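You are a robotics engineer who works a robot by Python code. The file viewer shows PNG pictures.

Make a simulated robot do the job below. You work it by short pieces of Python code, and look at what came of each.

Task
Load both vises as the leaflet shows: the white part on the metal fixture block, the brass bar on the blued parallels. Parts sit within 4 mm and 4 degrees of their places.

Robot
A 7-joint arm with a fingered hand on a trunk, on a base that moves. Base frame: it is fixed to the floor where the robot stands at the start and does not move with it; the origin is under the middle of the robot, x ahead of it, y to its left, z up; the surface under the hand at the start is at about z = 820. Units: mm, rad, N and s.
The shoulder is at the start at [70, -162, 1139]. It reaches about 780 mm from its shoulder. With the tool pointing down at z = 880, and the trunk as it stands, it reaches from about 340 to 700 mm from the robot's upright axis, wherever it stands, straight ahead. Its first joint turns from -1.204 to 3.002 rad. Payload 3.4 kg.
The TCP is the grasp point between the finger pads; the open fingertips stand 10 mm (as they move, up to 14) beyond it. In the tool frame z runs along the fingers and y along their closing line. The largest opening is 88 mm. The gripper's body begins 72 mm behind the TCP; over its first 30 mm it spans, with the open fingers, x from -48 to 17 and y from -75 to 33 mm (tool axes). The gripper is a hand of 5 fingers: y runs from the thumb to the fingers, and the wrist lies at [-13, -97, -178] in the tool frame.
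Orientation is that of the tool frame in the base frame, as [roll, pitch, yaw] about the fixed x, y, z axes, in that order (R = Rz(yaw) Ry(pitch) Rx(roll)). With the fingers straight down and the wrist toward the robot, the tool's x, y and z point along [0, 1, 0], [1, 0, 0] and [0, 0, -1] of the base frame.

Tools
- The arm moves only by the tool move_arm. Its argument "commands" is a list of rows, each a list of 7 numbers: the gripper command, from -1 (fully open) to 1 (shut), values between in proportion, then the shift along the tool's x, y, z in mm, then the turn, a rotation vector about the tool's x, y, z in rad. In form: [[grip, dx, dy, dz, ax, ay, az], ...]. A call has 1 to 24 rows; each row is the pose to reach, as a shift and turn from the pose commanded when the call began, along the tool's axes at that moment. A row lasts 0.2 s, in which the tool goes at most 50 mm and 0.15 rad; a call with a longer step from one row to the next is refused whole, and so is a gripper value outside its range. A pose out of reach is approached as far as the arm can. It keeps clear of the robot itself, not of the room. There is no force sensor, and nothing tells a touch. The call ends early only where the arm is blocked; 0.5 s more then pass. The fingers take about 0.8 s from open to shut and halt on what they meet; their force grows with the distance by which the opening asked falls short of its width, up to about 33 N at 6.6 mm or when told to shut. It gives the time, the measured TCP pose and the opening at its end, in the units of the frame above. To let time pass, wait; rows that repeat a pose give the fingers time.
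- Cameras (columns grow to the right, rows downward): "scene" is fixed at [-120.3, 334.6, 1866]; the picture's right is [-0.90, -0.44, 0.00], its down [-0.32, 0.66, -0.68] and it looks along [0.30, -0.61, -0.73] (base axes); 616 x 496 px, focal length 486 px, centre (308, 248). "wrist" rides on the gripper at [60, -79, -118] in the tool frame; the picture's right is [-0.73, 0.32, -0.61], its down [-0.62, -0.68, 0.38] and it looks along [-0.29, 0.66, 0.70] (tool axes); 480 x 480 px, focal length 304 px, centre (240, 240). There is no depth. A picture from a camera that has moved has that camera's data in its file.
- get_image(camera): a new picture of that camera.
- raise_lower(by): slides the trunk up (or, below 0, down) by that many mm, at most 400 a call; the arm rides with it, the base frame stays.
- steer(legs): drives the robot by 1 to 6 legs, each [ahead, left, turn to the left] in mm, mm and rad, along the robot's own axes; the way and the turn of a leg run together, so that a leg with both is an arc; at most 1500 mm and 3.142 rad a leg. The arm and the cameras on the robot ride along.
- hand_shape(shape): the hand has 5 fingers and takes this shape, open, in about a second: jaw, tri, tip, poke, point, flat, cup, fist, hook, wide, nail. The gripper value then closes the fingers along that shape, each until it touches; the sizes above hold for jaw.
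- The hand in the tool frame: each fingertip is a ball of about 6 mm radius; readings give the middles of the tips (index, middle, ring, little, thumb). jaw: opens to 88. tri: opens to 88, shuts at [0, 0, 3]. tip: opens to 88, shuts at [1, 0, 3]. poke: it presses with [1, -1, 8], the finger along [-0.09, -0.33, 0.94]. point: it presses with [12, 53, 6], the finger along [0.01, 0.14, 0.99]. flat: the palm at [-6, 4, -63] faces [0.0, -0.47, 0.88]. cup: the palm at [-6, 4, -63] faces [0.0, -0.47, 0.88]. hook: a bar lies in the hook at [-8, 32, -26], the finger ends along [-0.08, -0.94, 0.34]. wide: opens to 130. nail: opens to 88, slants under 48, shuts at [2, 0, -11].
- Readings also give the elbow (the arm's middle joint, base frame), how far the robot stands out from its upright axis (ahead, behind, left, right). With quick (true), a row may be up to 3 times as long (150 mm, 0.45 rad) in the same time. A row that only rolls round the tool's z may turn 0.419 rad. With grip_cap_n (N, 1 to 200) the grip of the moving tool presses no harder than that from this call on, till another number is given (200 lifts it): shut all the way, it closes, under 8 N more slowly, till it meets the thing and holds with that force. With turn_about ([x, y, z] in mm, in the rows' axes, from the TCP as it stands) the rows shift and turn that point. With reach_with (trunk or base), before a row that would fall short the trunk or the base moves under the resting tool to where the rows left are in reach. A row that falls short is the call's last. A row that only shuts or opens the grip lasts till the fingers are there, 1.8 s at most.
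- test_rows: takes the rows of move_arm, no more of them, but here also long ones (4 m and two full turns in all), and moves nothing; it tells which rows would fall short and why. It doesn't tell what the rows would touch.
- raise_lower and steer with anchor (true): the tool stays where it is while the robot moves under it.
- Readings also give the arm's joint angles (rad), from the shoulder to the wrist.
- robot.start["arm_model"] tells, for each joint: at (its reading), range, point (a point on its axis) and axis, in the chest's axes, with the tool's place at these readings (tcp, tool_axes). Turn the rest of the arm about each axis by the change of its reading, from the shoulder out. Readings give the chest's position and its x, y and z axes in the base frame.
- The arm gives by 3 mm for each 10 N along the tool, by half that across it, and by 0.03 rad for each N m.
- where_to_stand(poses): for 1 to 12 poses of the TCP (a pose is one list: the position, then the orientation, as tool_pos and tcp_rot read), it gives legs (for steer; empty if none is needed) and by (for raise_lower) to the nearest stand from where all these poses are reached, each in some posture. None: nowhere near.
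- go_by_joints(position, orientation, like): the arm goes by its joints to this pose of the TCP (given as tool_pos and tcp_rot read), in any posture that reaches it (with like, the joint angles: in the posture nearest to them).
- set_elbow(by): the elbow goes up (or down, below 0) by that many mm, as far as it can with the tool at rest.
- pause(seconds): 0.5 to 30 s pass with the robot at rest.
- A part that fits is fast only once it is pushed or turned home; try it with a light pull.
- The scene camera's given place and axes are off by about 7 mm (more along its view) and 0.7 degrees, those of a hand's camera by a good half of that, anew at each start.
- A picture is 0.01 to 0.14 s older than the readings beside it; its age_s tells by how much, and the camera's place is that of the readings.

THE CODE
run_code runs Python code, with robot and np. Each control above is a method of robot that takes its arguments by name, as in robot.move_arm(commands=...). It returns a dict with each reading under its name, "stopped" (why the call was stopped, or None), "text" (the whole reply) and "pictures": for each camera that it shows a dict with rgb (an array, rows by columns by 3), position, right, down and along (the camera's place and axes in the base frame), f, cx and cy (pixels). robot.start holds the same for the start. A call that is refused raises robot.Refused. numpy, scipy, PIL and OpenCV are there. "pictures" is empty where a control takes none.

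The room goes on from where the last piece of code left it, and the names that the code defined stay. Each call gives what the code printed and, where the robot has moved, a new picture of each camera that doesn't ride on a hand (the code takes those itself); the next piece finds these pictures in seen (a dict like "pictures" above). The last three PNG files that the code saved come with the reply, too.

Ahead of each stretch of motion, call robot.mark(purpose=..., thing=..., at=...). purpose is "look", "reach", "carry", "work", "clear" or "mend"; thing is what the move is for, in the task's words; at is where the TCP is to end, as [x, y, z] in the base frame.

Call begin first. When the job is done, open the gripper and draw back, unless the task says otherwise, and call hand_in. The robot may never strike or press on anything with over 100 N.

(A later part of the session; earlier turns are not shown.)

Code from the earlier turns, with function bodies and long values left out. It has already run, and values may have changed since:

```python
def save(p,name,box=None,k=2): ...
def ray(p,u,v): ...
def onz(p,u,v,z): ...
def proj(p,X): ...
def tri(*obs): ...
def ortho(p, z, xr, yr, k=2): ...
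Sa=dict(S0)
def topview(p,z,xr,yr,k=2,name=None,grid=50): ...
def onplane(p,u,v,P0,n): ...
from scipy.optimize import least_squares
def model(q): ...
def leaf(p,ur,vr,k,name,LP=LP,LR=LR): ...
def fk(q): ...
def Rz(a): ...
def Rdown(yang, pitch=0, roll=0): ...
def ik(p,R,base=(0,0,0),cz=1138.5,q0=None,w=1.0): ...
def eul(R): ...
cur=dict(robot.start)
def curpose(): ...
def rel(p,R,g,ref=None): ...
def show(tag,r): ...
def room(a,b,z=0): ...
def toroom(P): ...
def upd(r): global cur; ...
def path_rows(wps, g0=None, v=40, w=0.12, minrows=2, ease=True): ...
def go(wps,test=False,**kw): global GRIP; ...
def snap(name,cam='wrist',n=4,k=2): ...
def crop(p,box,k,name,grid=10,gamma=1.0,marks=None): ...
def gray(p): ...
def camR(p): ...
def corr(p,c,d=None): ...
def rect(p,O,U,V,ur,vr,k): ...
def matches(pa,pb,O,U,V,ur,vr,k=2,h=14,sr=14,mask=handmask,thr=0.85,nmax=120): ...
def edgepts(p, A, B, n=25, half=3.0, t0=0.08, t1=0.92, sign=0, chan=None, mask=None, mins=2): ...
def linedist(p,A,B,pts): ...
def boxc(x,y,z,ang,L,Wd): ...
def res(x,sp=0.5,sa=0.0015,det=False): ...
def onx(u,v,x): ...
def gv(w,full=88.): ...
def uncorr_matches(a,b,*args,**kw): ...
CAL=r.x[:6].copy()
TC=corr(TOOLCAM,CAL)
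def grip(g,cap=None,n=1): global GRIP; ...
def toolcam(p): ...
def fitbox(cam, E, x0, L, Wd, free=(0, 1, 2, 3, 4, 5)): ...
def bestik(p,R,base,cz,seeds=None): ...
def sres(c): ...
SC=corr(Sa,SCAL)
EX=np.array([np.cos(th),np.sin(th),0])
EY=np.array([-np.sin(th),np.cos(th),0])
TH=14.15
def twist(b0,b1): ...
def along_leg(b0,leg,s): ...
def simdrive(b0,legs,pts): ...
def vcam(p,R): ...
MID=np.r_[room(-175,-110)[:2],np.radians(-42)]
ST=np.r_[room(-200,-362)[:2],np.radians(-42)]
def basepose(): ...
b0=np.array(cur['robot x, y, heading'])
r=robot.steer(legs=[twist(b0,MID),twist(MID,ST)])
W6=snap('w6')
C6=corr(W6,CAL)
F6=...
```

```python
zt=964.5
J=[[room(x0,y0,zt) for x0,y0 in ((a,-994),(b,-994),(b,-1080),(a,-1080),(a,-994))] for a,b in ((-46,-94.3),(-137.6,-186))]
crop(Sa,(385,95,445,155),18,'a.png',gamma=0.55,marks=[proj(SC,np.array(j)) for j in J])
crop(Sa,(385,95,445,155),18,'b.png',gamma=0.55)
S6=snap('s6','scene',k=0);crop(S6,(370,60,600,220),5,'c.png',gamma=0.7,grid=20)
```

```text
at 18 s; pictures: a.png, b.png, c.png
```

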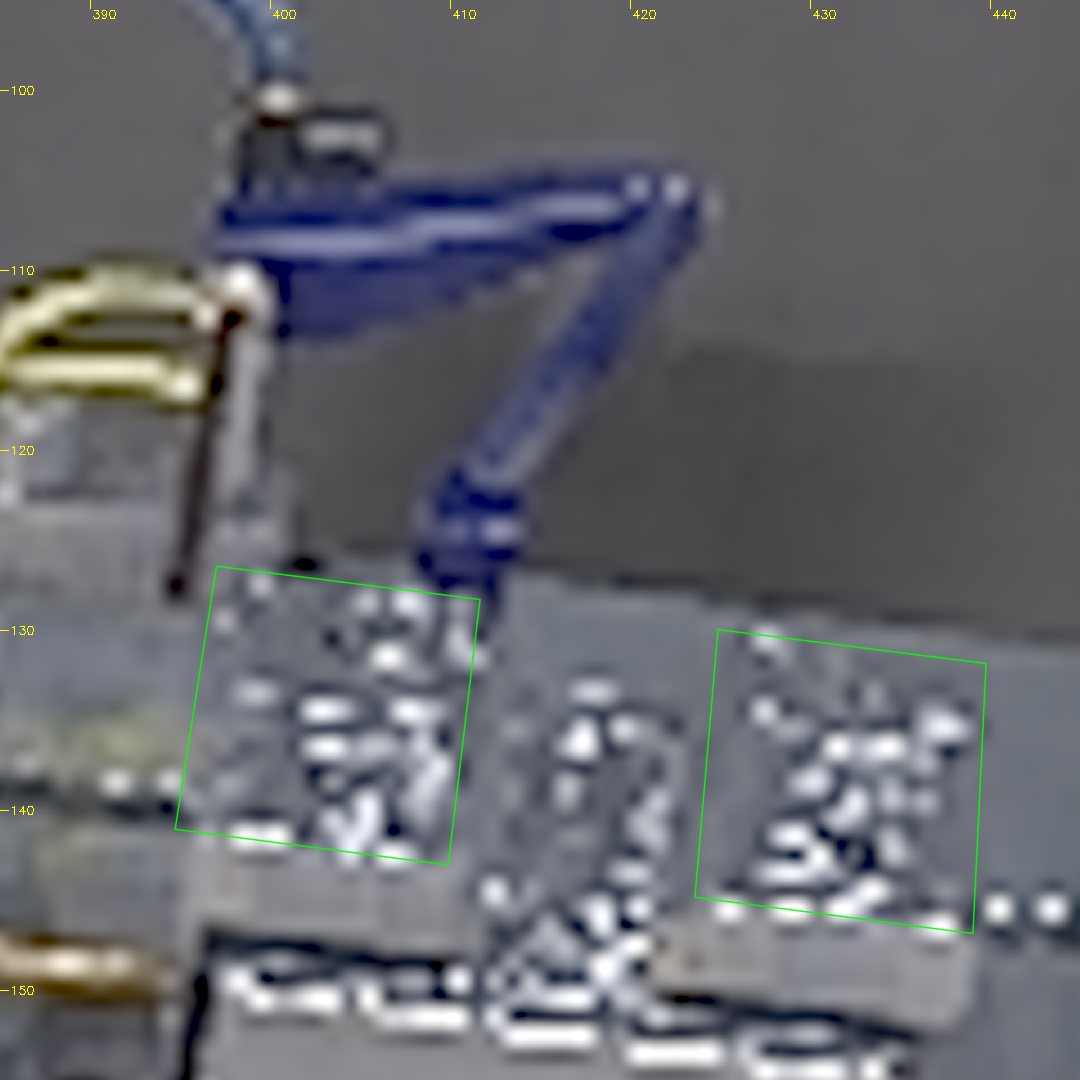

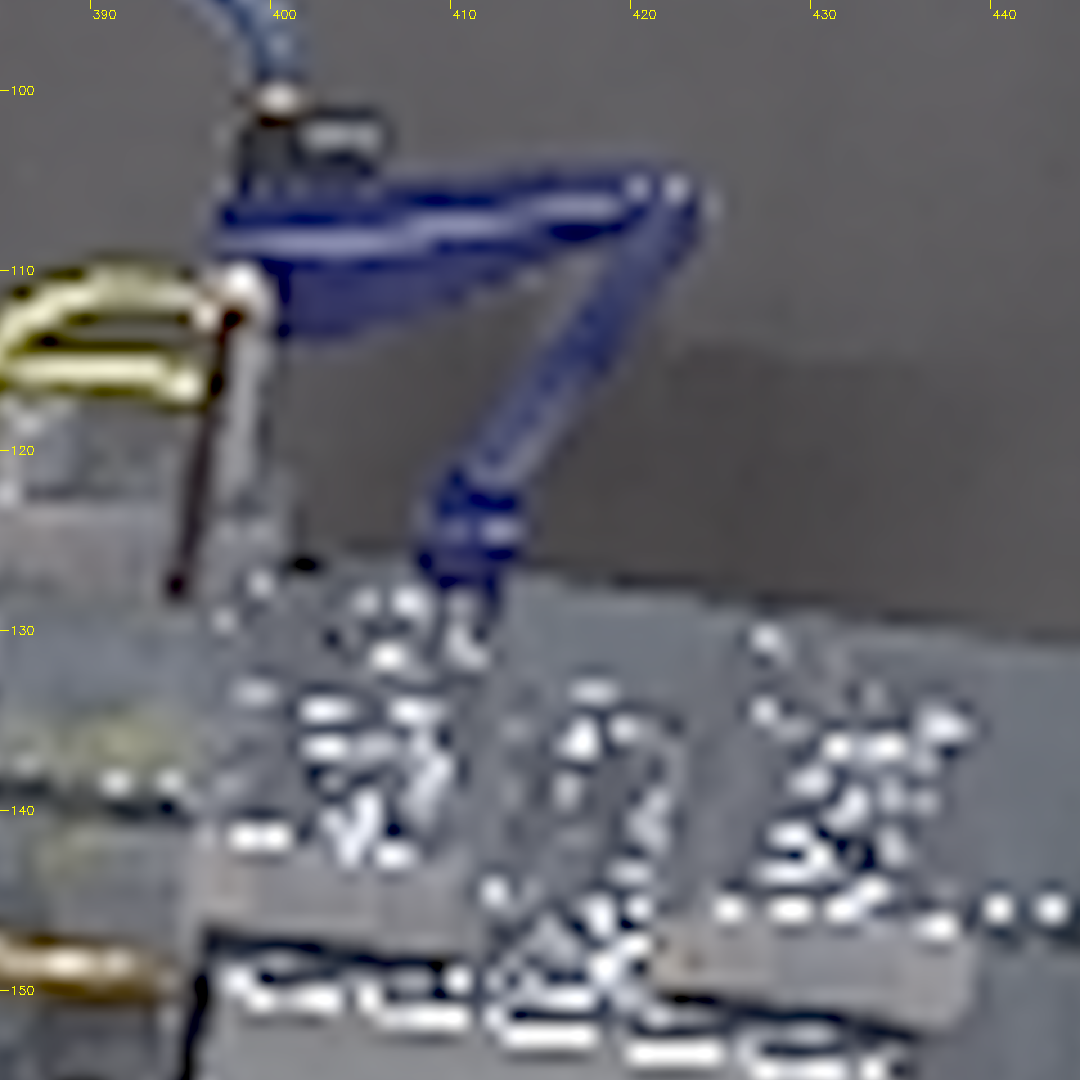

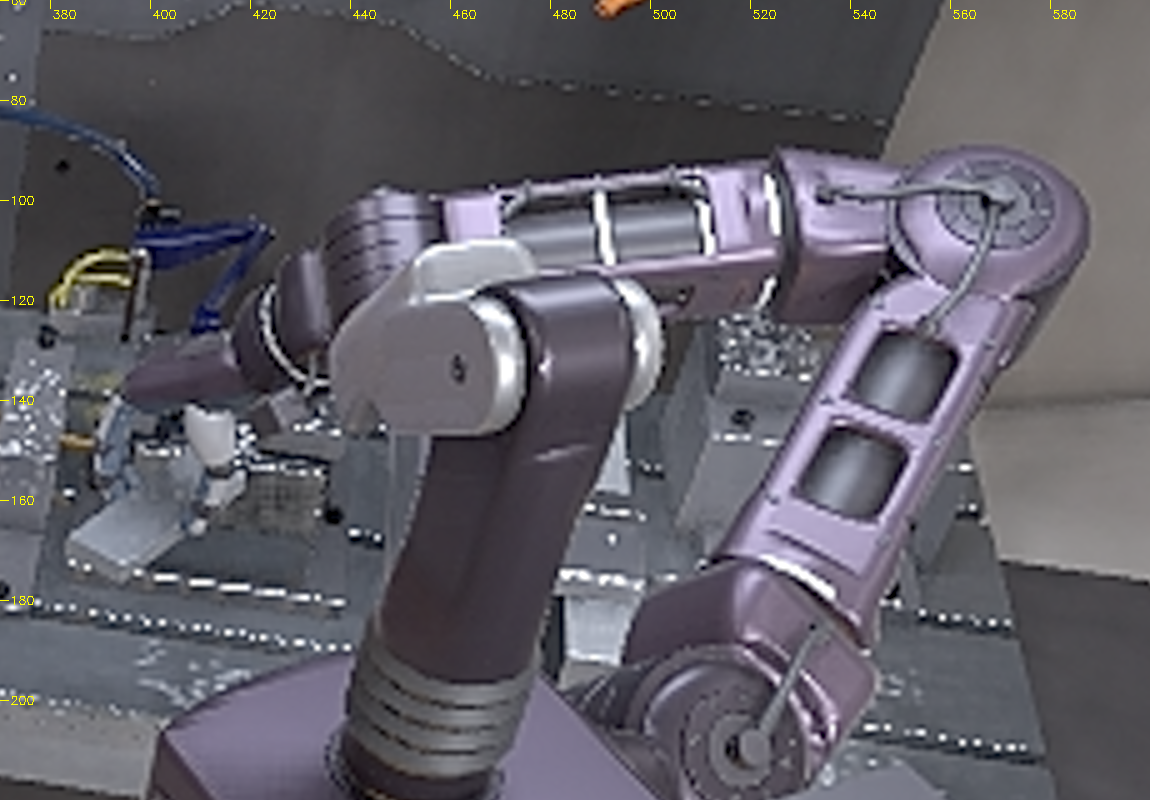

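```python
Rp=Rdown(TH)
wp=[(room(-105,-930,1008),Rdown(3),1),(room(-116,-1037,993),Rp,1)]
t=robot.test_rows(commands=path_rows(wp+[(room(-116,-1045,968),Rp,1)],v=35))['text'];print(t)
show('fix',bestik(room(-116,-1037,993),Rp,basepose(),1138))
if t.startswith('every'):
    robot.mark(purpose='carry',thing='white part',at=list(room(-116,-1037,972)))
    go(wp,v=35);print(toroom(curpose()[0]),toroom(np.array(cur['elbow'])))
    W7=snap('w7')
```

```text
every row is in reach
fingertips at the last pose, as now bent (base frame): [[164.0, -1027.0, 966.0], [168.0, -1042.0, 966.0], [146.0, -1061.0, 1024.0], [148.0, -1071.0, 1028.0], [121.0, -1046.0, 966.0]]
fix [ 1.66  0.79 -1.63  0.81  2.16 -1.26 -1.04] err 0.0 marg 0.15 elb [-127. -876. 1158.] wr [   50. -1070.  1171.]
t 19.8 stop None pos [  142.5 -1033.4   994.2] yang 14.34 z [-0.  0. -1.] gap 30.7 q [1.735, 0.785, -1.81, 0.82, 2.293, -1.215, -1.073] elb [-125.4, -872.8, 1172.0] base [-110.2, -401.3, -0.738] chest [-109.5, -403.9, 1138.1]
[ -114.45 -1036.88   994.2 ] [-334.96 -815.66 1172.  ]
at 20 s; pictures: scene, w7.png
```

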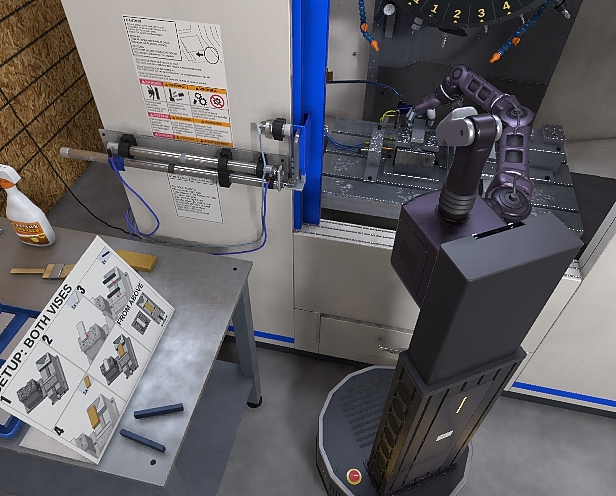

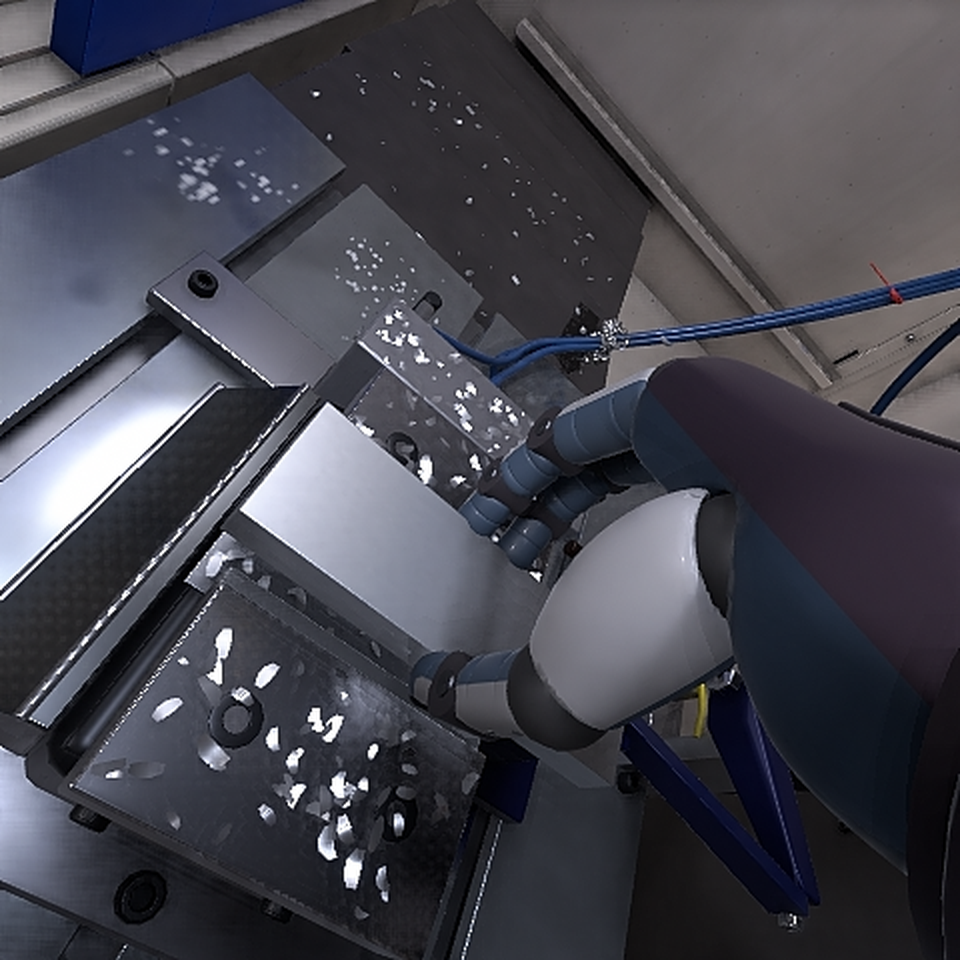

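```python
C7=corr(W7,CAL)
crop(W7,(20,250,280,480),4.5,'a.png',gamma=0.55)
crop(W7,(80,185,230,330),8,'b.png',gamma=0.6)
crop(W7,(190,330,330,480),7,'c.png',gamma=0.45)
print(toroom(tri((C6,376.7,462.5),(C7,35,393))[0]),tri((C6,376.7,462.5),(C7,35,393))[1])
print(toroom(tri((C6,363.5,402.3),(C7,111,291))[0]),tri((C6,363.5,402.3),(C7,111,291))[1])
print(toroom(tri((C6,326,456),(C7,70,448))[0]),tri((C6,326,456),(C7,70,448))[1])
```

```text
[-185.34 -985.91  968.99] [array([0.01, 1.8 ]), array([ 3.59, -2.88])]
[-137.91 -985.38  969.22] [array([-0.38,  1.32]), array([ 2.36, -1.55])]
[ -195.73 -1029.93   875.35] [array([ 0.01, -0.13]), array([-0.2 ,  0.19])]
at 20 s; pictures: a.png, b.png, c.png
```

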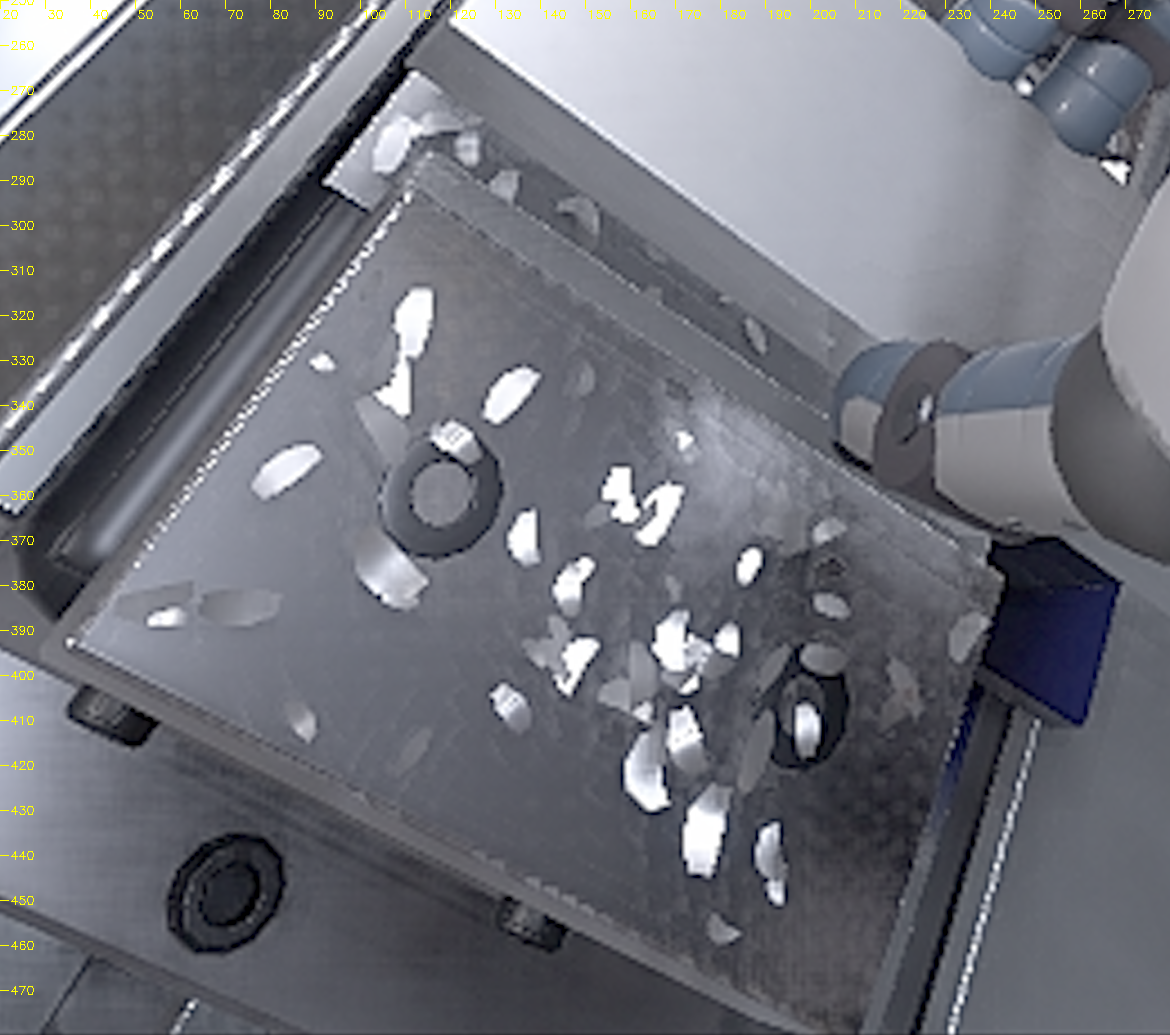

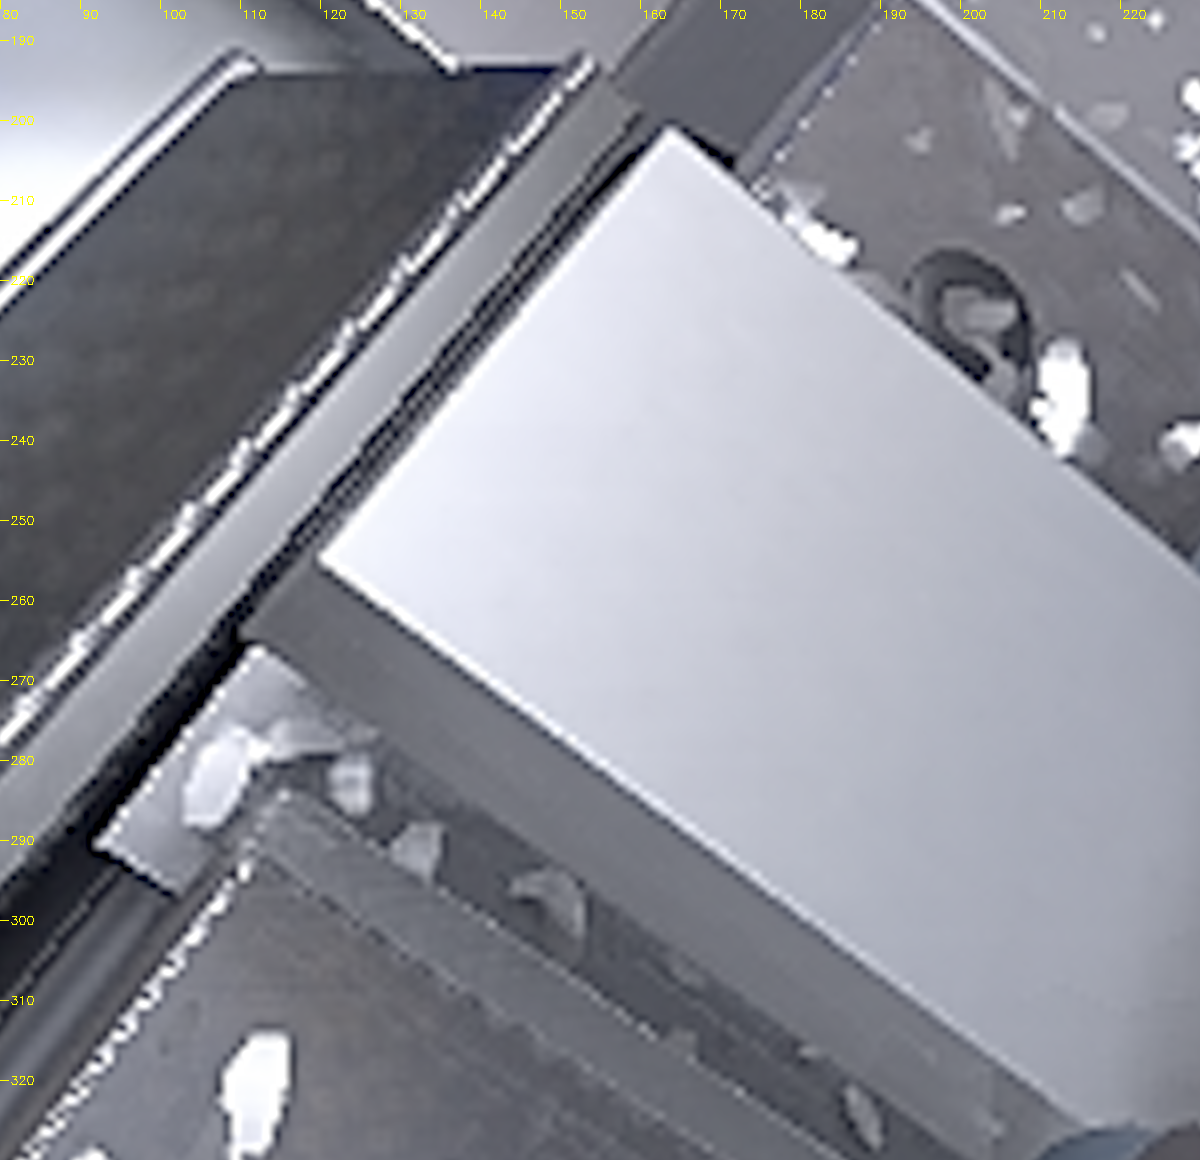

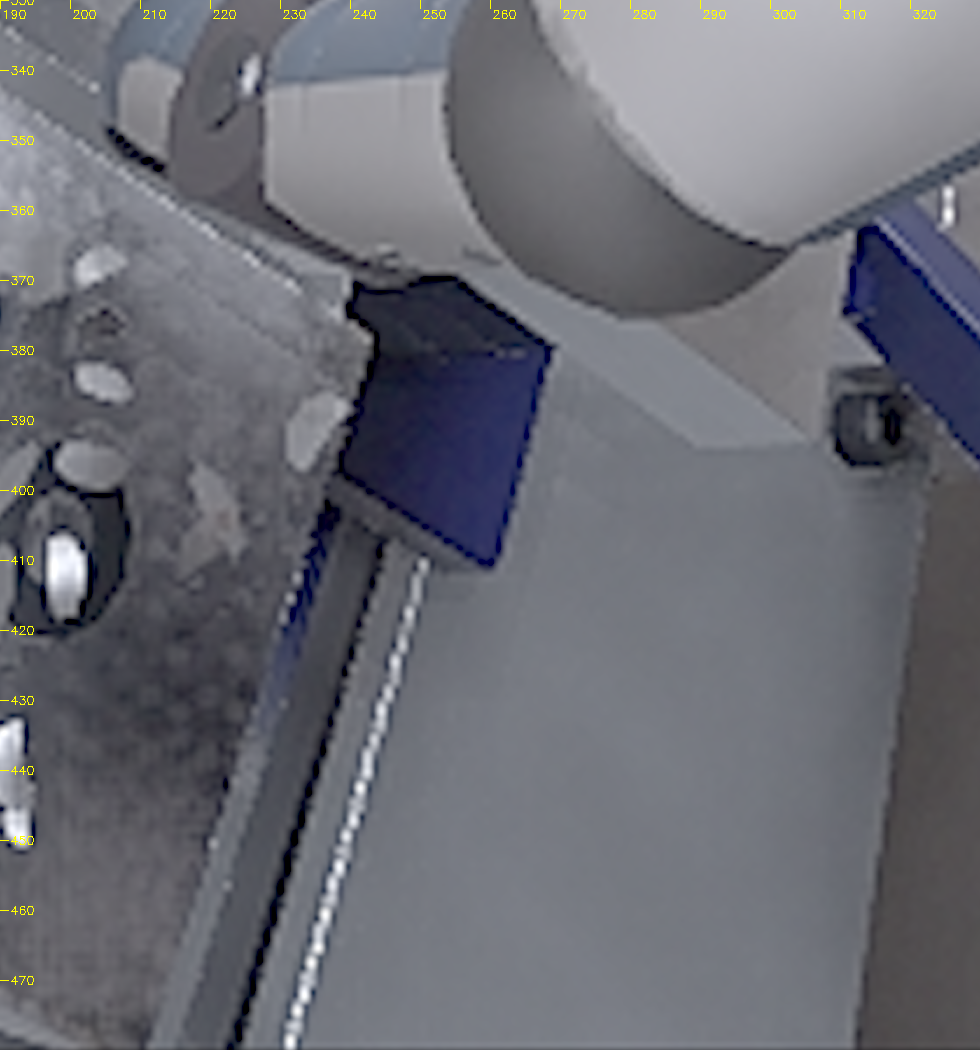

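```python
# top face of right jaw: edges by hand-picked points (u,v)
L7=dict(front=[(50.2,375.8),(57.7,364.7),(72,345.5),(90.3,321),(100.5,307.3),(110.6,293.6)],inner=[(120,297),(143,312.5),(175,333.8),(202,351.3),(220,363),(232,371)],back=[(243.3,380),(238.3,397),(229.5,425),(220,455),(211.5,479)],outer=[(36,393),(101,427),(137.5,446),(152,453)])
L6=dict(front=[(363.7,404),(367,419),(371,437),(376.3,460.5)],inner=[(368,401.7),(385,398.3),(403,394.7)],back=[(410,402),(415,424),(420,444)],outer=[(385,458.8),(402,452),(419,445.3)])
def fr(x):  # frame of fixture
    a=np.radians(x[0]);u=Rz(a)@EX;v=Rz(a)@EY;O=room(-117,-1029)
    return lambda X,Y,Z:O+X*u+Y*v+np.array([0,0,Z])
def jres(x,det=False):
    f=fr(x);xi,xo,yf,yb,z=x[1:6]
    E=dict(front=(f(xo,yf,z),f(xi,yf,z)),inner=(f(xi,yf,z),f(xi,yb,z)),back=(f(xi,yb,z),f(xo,yb,z)),outer=(f(xo,yf,z),f(xo,yb,z)))
    c6=corr(W6,CAL,x[6:12]);o=[]
    for c,L in ((C7,L7),(c6,L6)):
        for k,v in L.items(): o+=list(linedist(c,*E[k],np.array(v)))
    o+=list(np.ravel(tri((c6,326,456),(C7,70,448))[1]))
    return np.r_[np.array(o)/0.5,x[6:9]/0.002,x[9:12]/1.0]
rj=least_squares(jres,np.r_[0,-21,-69,43,-43,968,np.zeros(6)],x_scale='jac');print(rj.x,rj.fun)
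f=fr(rj.x);xi,xo,yf,yb,zj=rj.x[1:6]
c6=corr(W6,CAL,rj.x[6:12])
def infix(P): 
    a=np.radians(rj.x[0]);d=P-room(-117,-1029);return np.array([d@(Rz(a)@EX),d@(Rz(a)@EY),P[2]])
print('left inner',infix(onz(c6,352.7,355,zj)),infix(onz(c6,370,354,zj)))
print('bolt',infix(tri((c6,326,456),(C7,70,448))[0]))
for nm,uv in (('rstep',(356.3,394)),('lstep',(349.3,362.6))): print(nm,infix(onplane(c6,*uv,f(0,yf,0),Rz(np.radians(rj.x[0]))@EY)))
print('rstep7',infix(onplane(C7,115.3,283.5,f(0,yf,0),Rz(np.radians(rj.x[0]))@EY)))
print('rbolt7',infix(onz(C7,118.3,359.5,zj)),'lbolt7',infix(onz(C7,201,225,zj)),'left outer edge',infix(onz(C7,212,198.5,zj)))
print('mid block',infix(onz(C7,91.5,290.5,zj-14)),infix(onz(C7,112,265.8,zj-14)))
E7=[(3,edgepts(W7,(119.7,254.7),(163.5,200.8),n=12,half=1.5,sign=1)),(0,edgepts(W7,(163.5,200.8),(230,256),n=12,half=2,sign=1)),(2,edgepts(W7,(214,325),(119.7,254.7),n=12,half=2,sign=1)),(1,edgepts(W6,(312,366),(306.5,392.5),n=5,half=2,sign=1,t0=.2,t1=.8)),(2,edgepts(W6,(306.5,392.5),(284,376),n=5,half=2,sign=1,t0=.2,t1=.8))]
xh,Ch=fitbox(TC,E7,[0,0,1,0,0,0],119.5,37.6)
print(cur['fingertips'])
```

```text
[  0.41 -21.42 -69.23  43.45 -42.74 968.51  -0.    -0.    -0.    -1.61   0.14  -0.39] [ 0.99 -0.27 -0.32 -0.3  -0.35 -0.55  0.55  0.74  0.56 -0.38 -0.95 -1.    0.29 -0.43 -0.53 -0.5   1.24 -0.8   0.74  1.43  0.73  0.89  0.68  0.5
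  0.42 -0.02  0.17  0.36 -2.27  0.12  1.42 -2.59 -1.63 -0.48  0.1  -1.77 -2.69  2.64 -0.13 -0.7  -0.35 -1.61  0.14 -0.39]
left inner [ 21.31  42.44 968.51] [ 21.55  10.44 968.51]
bolt [-79.43  -0.17 875.1 ]
rstep [-13.83  43.45 963.38]
lstep [ 14.66  43.45 963.32]
rstep7 [-11.1   43.45 953.8 ]
rbolt7 [-45.21  23.79 968.51] lbolt7 [ 46.12  23.96 968.51] left outer edge [ 71.08  27.17 968.51]
mid block [-21.27  50.74 954.51] [ -4.34  50.5  954.51]
centre [-0.78 -1.47  0.44] rot deg [0.47 1.27 0.04] rms 0.35
[[7.5, 21.6, 2.9], [-8.3, 22.0, 3.1], [-21.3, -4.2, -55.4], [-30.8, -3.6, -59.2], [-0.1, -24.1, 3.7]]
at 20 s; pictures: none, as the robot has not moved
```

```python
def toolpose(c):
    R=camR(c)@camR(TC).T; return c['position']-R@TC['position'],R
def relgo(c,wps,**kw):
    # waypoints given in the frame in which picture c stands; moved relative to that picture's tool pose
    p,R=toolpose(c);p0,R0=curpose()
    return go([(p0+R0@(R.T@(P-p)),R0@R.T@Q,g) for P,Q,g in wps],**kw)
print(toroom(toolpose(C7)[0]),toolpose(C7)[1][:,2])
Rp=Rdown(TH+0.4)
Pt=f(0.2,1.3,978.2)-Rp@np.array([-0.7,-1.3,0]);print(toroom(Pt))
relgo(C7,[(Pt+[0,0,8],Rp,1),(Pt,Rp,1)],v=7)
print(toroom(curpose()[0]),cur['fingertips'])
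W8=snap('w8',k=0);C8=corr(W8,CAL);print(toroom(toolpose(C8)[0]))
Jr=np.array([f(xo,yf,zj),f(xi,yf,zj),f(xi,yb,zj),f(xo,yb,zj),f(xo,yf,zj)]);Jl=np.array([f(-xo,yf,zj),f(-xi,yf,zj),f(-xi,yb,zj),f(-xo,yb,zj),f(-xo,yf,zj)])
crop(W8,(20,150,340,480),3.4,'a.png',gamma=0.6,marks=[proj(C8,Jr),proj(C8,Jl)],grid=20)
```

```text
[ -114.93 -1035.59   994.72] [-0.  0. -1.]
[ -115.51 -1026.99   978.2 ]
t 21.1 stop None pos [  139.7 -1024.1   980.1] yang 14.39 z [ 0. -0. -1.] gap 30.2 q [1.714, 0.826, -1.806, 0.915, 2.276, -1.157, -1.049] elb [-137.0, -875.6, 1164.6] base [-110.2, -401.3, -0.738] chest [-109.4, -403.0, 1137.5]
[ -114.89 -1027.18   980.1 ] [[6.7, 20.5, 2.6], [-5.6, 20.9, 2.3], [-21.3, -4.2, -55.4], [-30.8, -3.6, -59.2], [-0.1, -24.1, 3.7]]
[ -115.74 -1028.14   979.93]
at 21 s; pictures: scene, a.png
```

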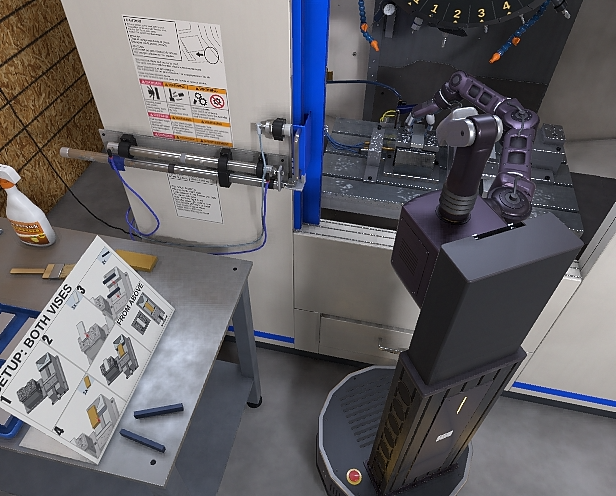

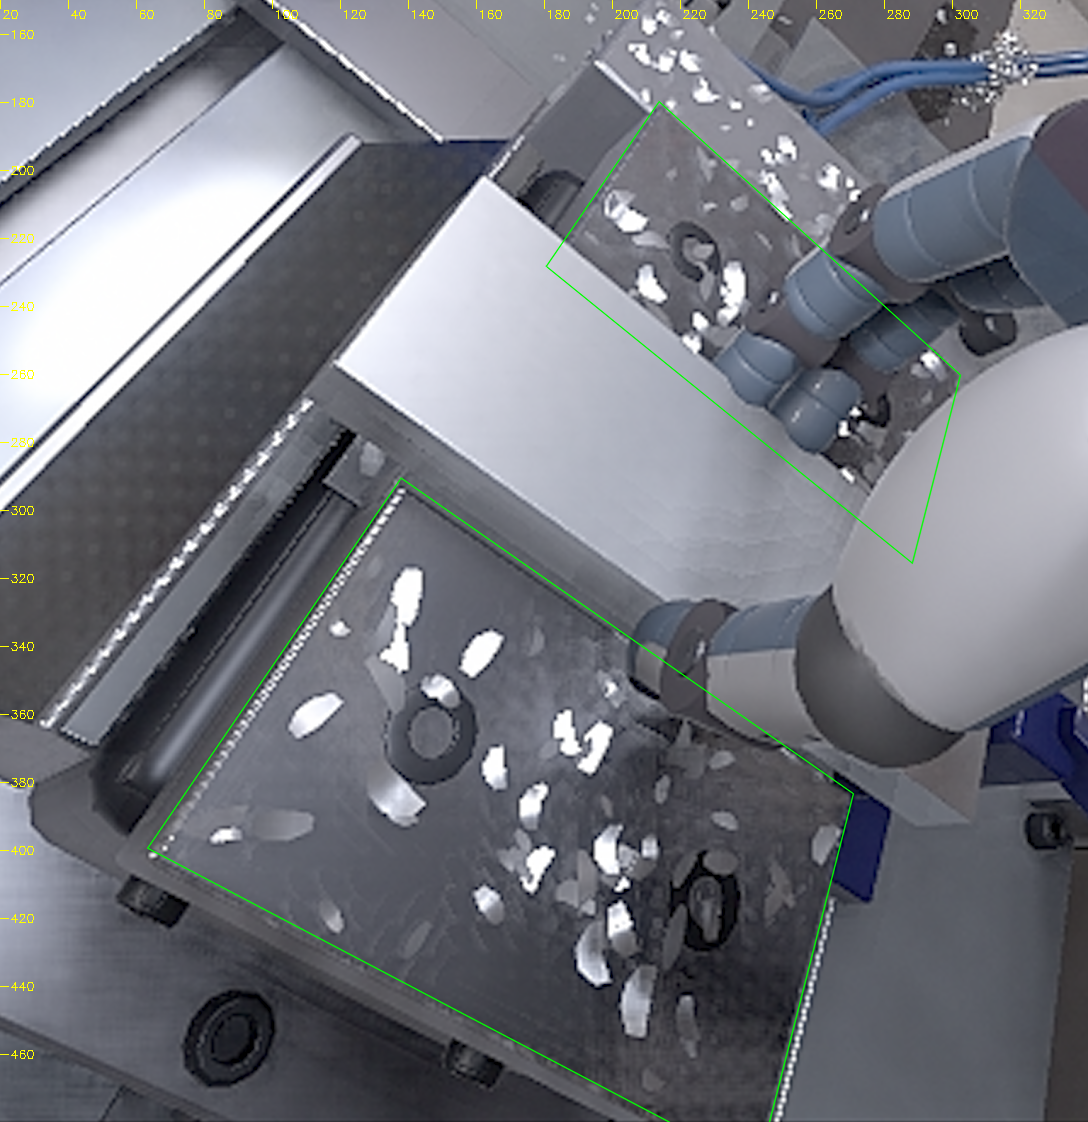

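```python
E8=[(3,edgepts(W8,(118.5,256.7),(162.5,202.3),n=12,half=1.5,sign=1)),(0,edgepts(W8,(162.5,202.3),(230,256),n=12,half=2,sign=1)),(2,edgepts(W8,(214,326),(118.5,256.7),n=12,half=2,sign=1))]
crop(W8,(250,350,330,420),10,'b.png',gamma=0.5)
E8+=[(1,np.array([[306.3,391.5],[308,382]])),(2,np.array([[305.5,391.5],[291,381]]))]
xh,Ch=fitbox(TC,E8,[0,0,1,0,0,0],119.5,37.6)
# jaw pose in tool frame from chips matched with picture 7
U=Rz(np.radians(rj.x[0]))@EX;V=Rz(np.radians(rj.x[0]))@EY
ms=matches(C7,C8,f(0,0,zj),U,V,(-75,-15),(-50,50),k=4,h=12,sr=12,mask=None,thr=0.8)
X7=np.array([onz(C7,*a,zj) for a,b in ms]);u8=np.array([b for a,b in ms])
rr=least_squares(lambda d:np.r_[(proj(corr(W8,CAL,d),X7)-u8).ravel()/0.3,d[:3]/0.002,d[3:]/2],np.zeros(6),loss='soft_l1',x_scale='jac');print(len(ms),np.degrees(rr.x[:3]),rr.x[3:],np.median(np.abs(rr.fun)))
C8=corr(W8,CAL,rr.x);p,R=toolpose(C8);print('tcp',infix(p));print([infix(p+R@c) for c in Ch])
crop(W8,(100,240,240,370),8,'a.png',gamma=0.5,marks=[proj(C8,Jr),proj(TC,Ch[[2,3,0]]+[0,0,10])])
```

```text
centre [-0.7  -1.62  0.58] rot deg [ 0.2   1.6  -0.93] rms 0.36
51 [-0.1  -0.05  0.03] [-0.19  1.77  1.14] 0.44014893665725197
tcp [  1.6    2.43 981.22]
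[array([ 17.84,  61.75, 982.13]), array([ 19.72, -57.7 , 979.13]), array([-17.87, -58.29, 979.15]), array([-19.76,  61.16, 982.16])]
at 21 s; pictures: b.png, a.png
```

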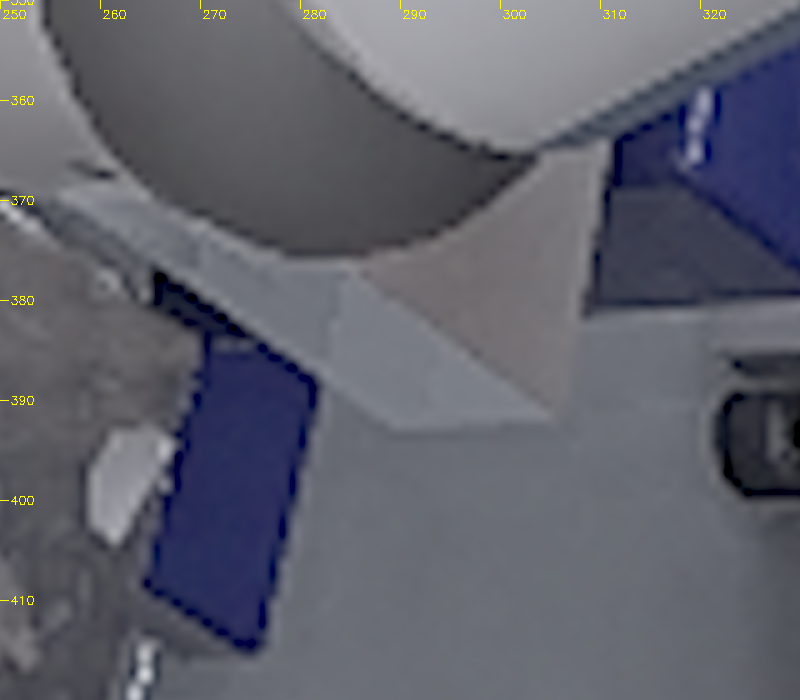

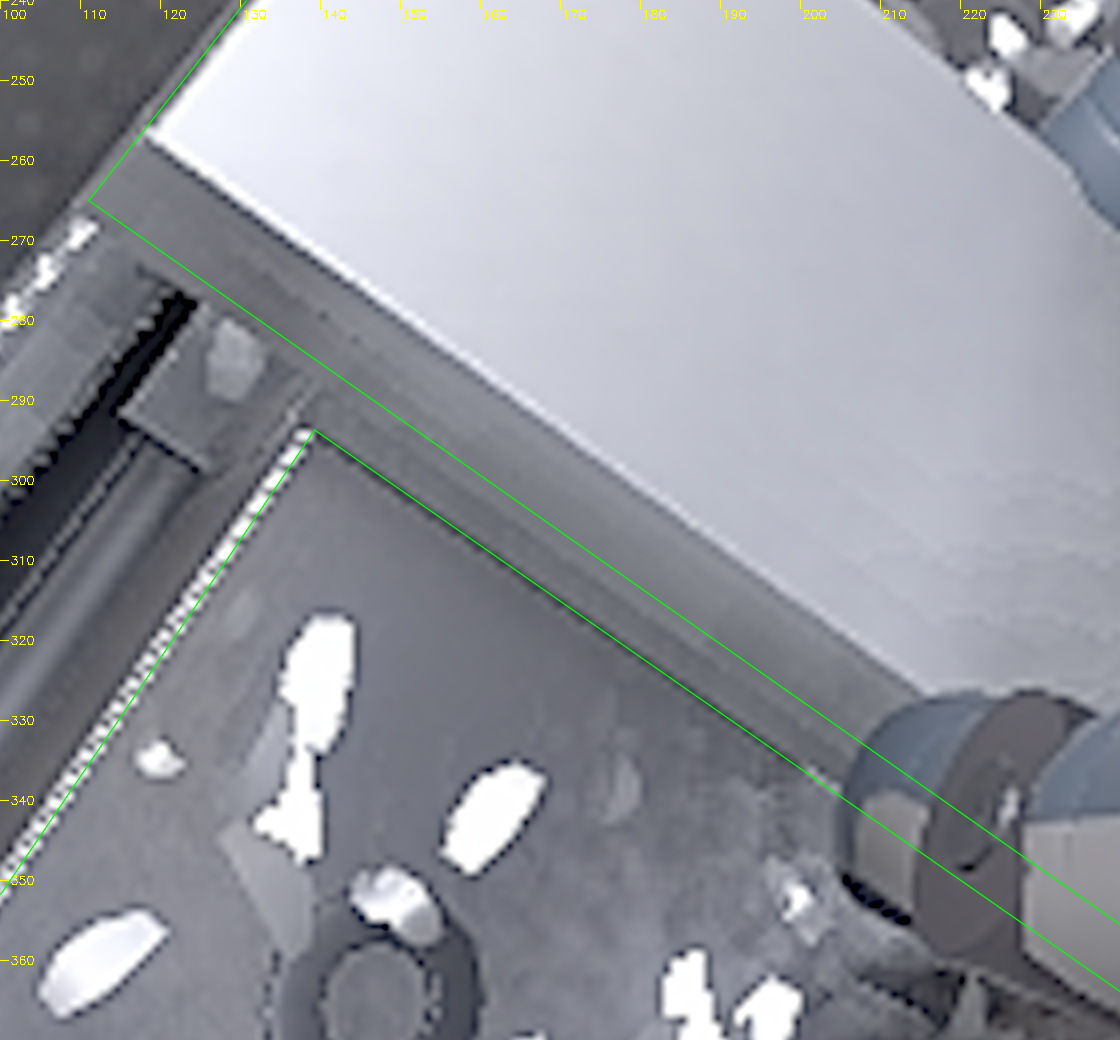

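```python
p,R=toolpose(C8)
relgo(C8,[(p+[0,0,-3.0],Rz(np.radians(-0.7))@R,1)],v=2)
print(toroom(curpose()[0]),cur['fingertips'])
W9=snap('w9',k=0);C9=corr(W9,CAL)
def regjaw(Wn,Cref=C7):
    Cn=corr(Wn,CAL)
    ms=matches(Cref,Cn,f(0,0,zj),U,V,(-75,-15),(-50,50),k=4,h=12,sr=14,mask=None,thr=0.8)
    X7=np.array([onz(Cref,*a,zj) for a,b in ms]);u8=np.array([b for a,b in ms])
    rr=least_squares(lambda d:np.r_[(proj(corr(Wn,CAL,d),X7)-u8).ravel()/0.3,d[:3]/0.002,d[3:]/2],np.zeros(6),loss='soft_l1',x_scale='jac');print(len(ms),np.degrees(rr.x[:3]),rr.x[3:],np.median(np.abs(rr.fun)))
    return corr(Wn,CAL,rr.x)
C9=regjaw(W9);p,R=toolpose(C9);print('tcp',infix(p))
crop(W9,(90,180,330,420),4.5,'a.png',gamma=0.5,marks=[proj(C9,Jr),proj(TC,Ch[[0,1,2,3,0]]),proj(TC,Ch[[2,3,0]]+[0,0,10])])
```

```text
t 21.8 stop None pos [  139.8 -1023.9   980. ] yang 13.99 z [ 0. -0. -1.] gap 30.2 q [1.714, 0.829, -1.805, 0.92, 2.271, -1.15, -1.04] elb [-137.0, -875.6, 1164.6] base [-110.2, -401.3, -0.738] chest [-111.4, -402.8, 1139.0]
[ -114.75 -1027.01   980.  ] [[6.7, 20.5, 2.6], [-5.6, 20.9, 2.3], [-21.3, -4.2, -55.4], [-30.8, -3.6, -59.2], [-0.1, -24.1, 3.7]]
47 [-0.15 -0.03  0.42] [-0.87  0.72  0.48] 0.359967043627781
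tcp [  1.44   2.76 980.97]
at 22 s; pictures: scene, a.png
```

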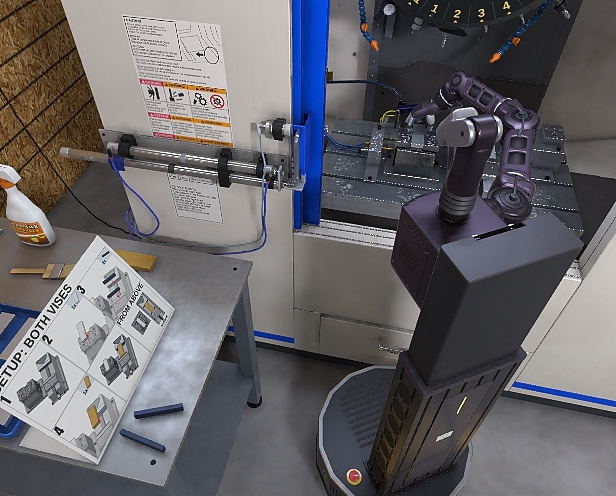

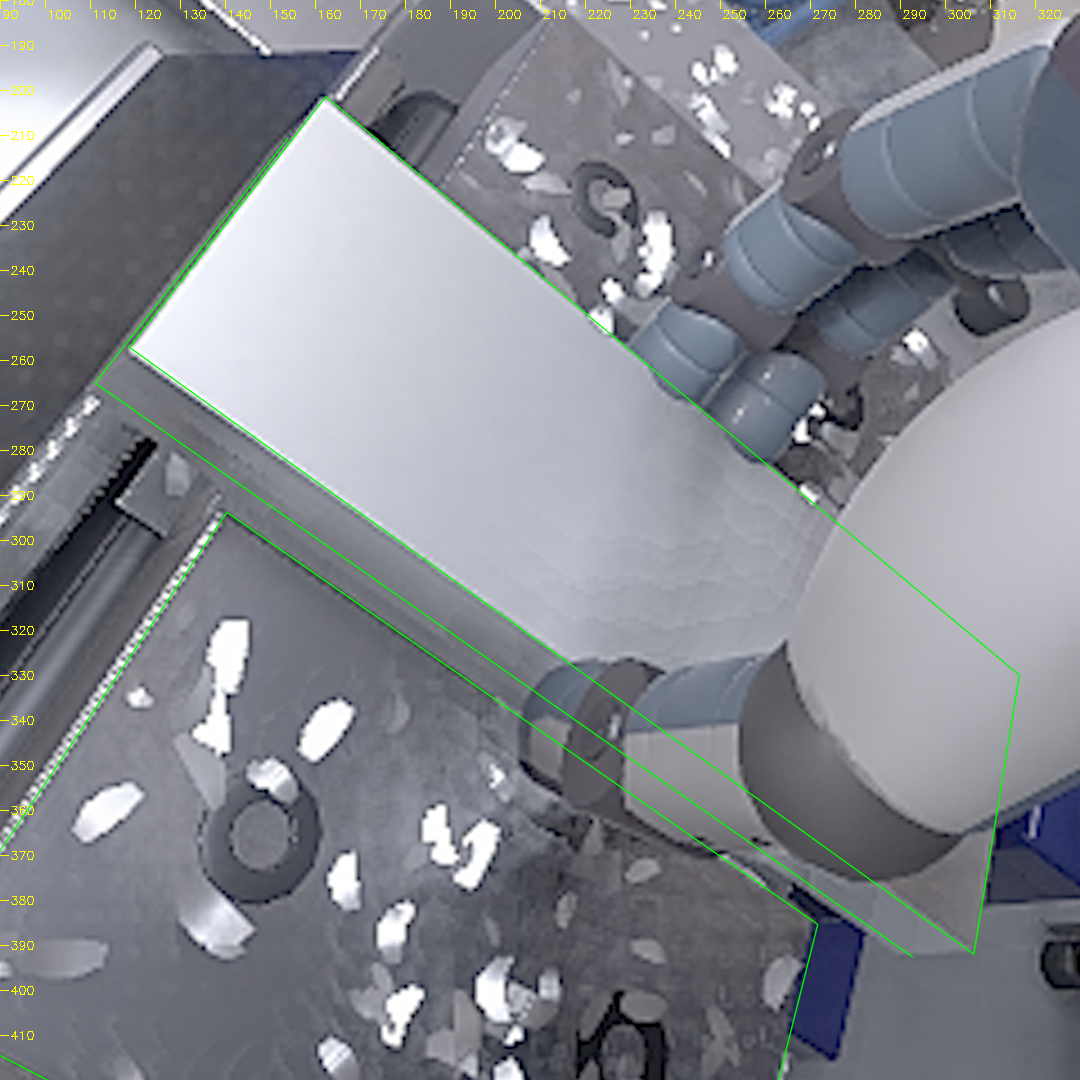

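```python
robot.mark(purpose='clear',thing='white part',at=list(curpose()[0]+[0,0,25]))
r=robot.move_arm(commands=[[1,0,0,-4.8,0,0,0],[gv(36),0,0,-4.8,0,0,0],[gv(44),0,0,-5,0,0,0],[gv(52),0,0,-6,0,0,0],[gv(54),0,0,-14,0,0,0],[gv(54),0,0,-26,0,0,0]]);GRIP=gv(54);upd(r)
W10=snap('w10',k=2);C10=regjaw(W10);p,R=toolpose(C10);print('tcp',infix(p))
G=np.array([f(18.9,61.1,zj+5.3),f(18.9,-58.5,zj+5.3),f(-18.7,-58.5,zj+5.3),f(-18.7,61.1,zj+5.3),f(18.9,61.1,zj+5.3)])
crop(W10,(80,180,320,430),4.5,'a.png',gamma=0.6,marks=[proj(C10,Jr),proj(C10,G)])
```

```text
t 24.7 stop None pos [  140.  -1023.5   998.8] yang 14.16 z [ 0.01  0.   -1.  ] gap 54.5 q [1.772, 0.826, -1.845, 0.922, 2.295, -1.175, -1.026] elb [-138.0, -873.6, 1176.6] base [-110.2, -401.3, -0.738] chest [-109.0, -402.9, 1139.6]
49 [-0.23 -0.    0.39] [-1.48  0.85  1.74] 0.3122887535463785
tcp [   1.33    3.33 1001.72]
at 25 s; pictures: scene, w10.png, a.png
```

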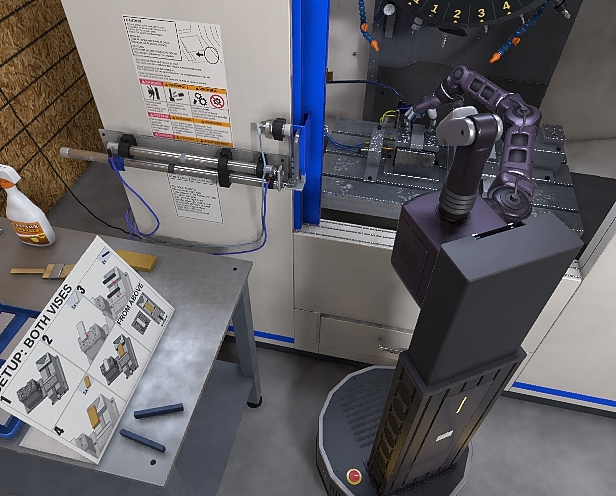

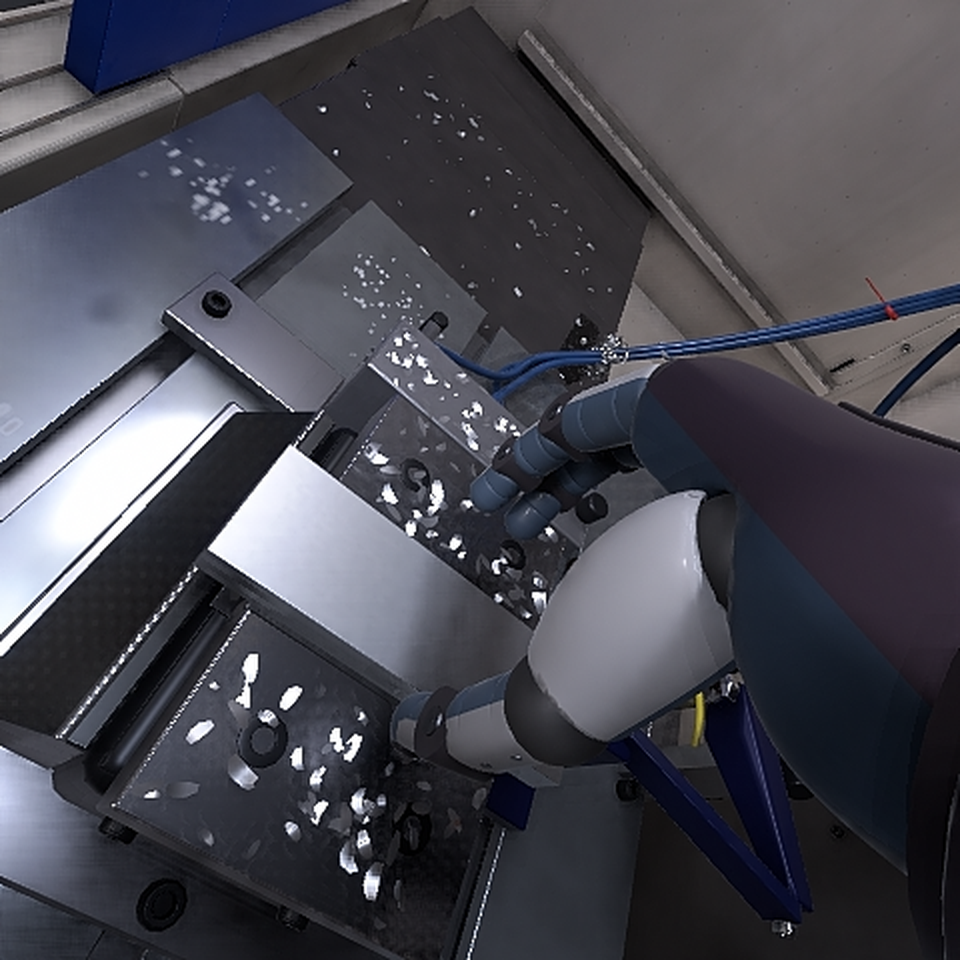

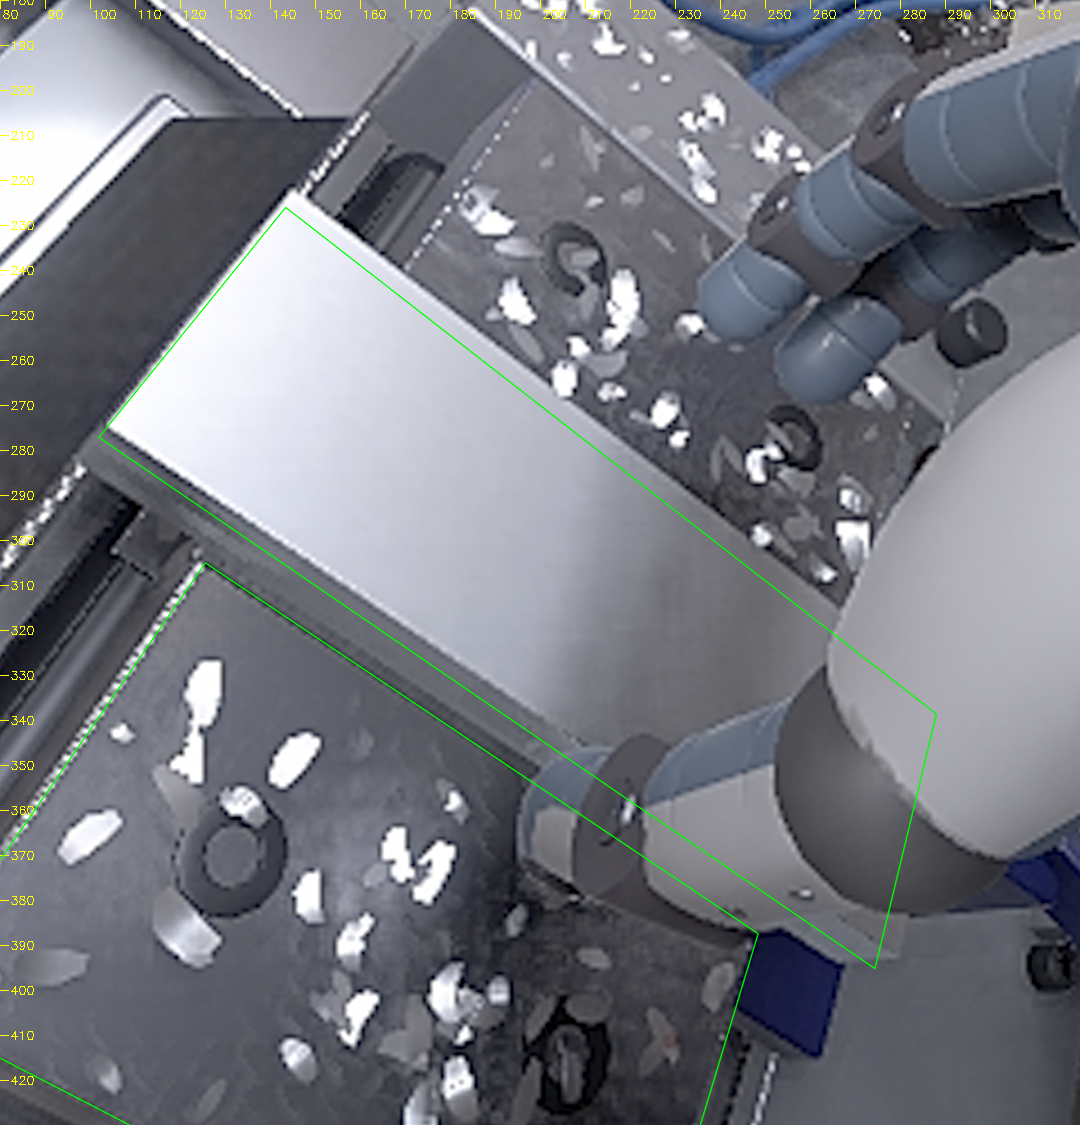

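```python
crop(W10,(235,360,305,420),12,'b.png',gamma=0.5)
E10=[(3,edgepts(W10,(103.5,274.7),(145.5,222.5),n=12,half=1.5,sign=1)),(0,edgepts(W10,(145.5,222.5),(266,315),n=20,half=2,sign=1)),(2,edgepts(W10,(200,339),(103.5,274.7),n=12,half=2,sign=1))]
E10+=[(1,np.array([[280,391.5],[281.7,384]])),(2,np.array([[279.5,392],[268,384]]))]
TC10=toolcam(W10)
for fr_ in ((0,1,2,3,4,5),(0,1,2,5)):
    xh,Ch=fitbox(TC,E10,[0,0,27,0,0,0],119.5,37.6,free=fr_);print([infix(p+R@c) for c in Ch])
```

```text
centre [-1.34 -0.85 23.22] rot deg [ 0.03  0.23 -1.  ] rms 0.19
[array([ 18.38,  61.95, 978.57]), array([ 20.23, -57.53, 978.45]), array([-17.36, -58.12, 978.43]), array([-19.22,  61.37, 978.55])]
centre [-1.36 -0.77 23.35] rot deg [ 0.    0.   -0.89] rms 0.20
[array([ 18.56,  61.9 , 978.22]), array([ 20.19, -57.58, 978.57]), array([-17.4 , -58.1 , 978.53]), array([-19.03,  61.39, 978.17])]
at 25 s; pictures: b.png
```

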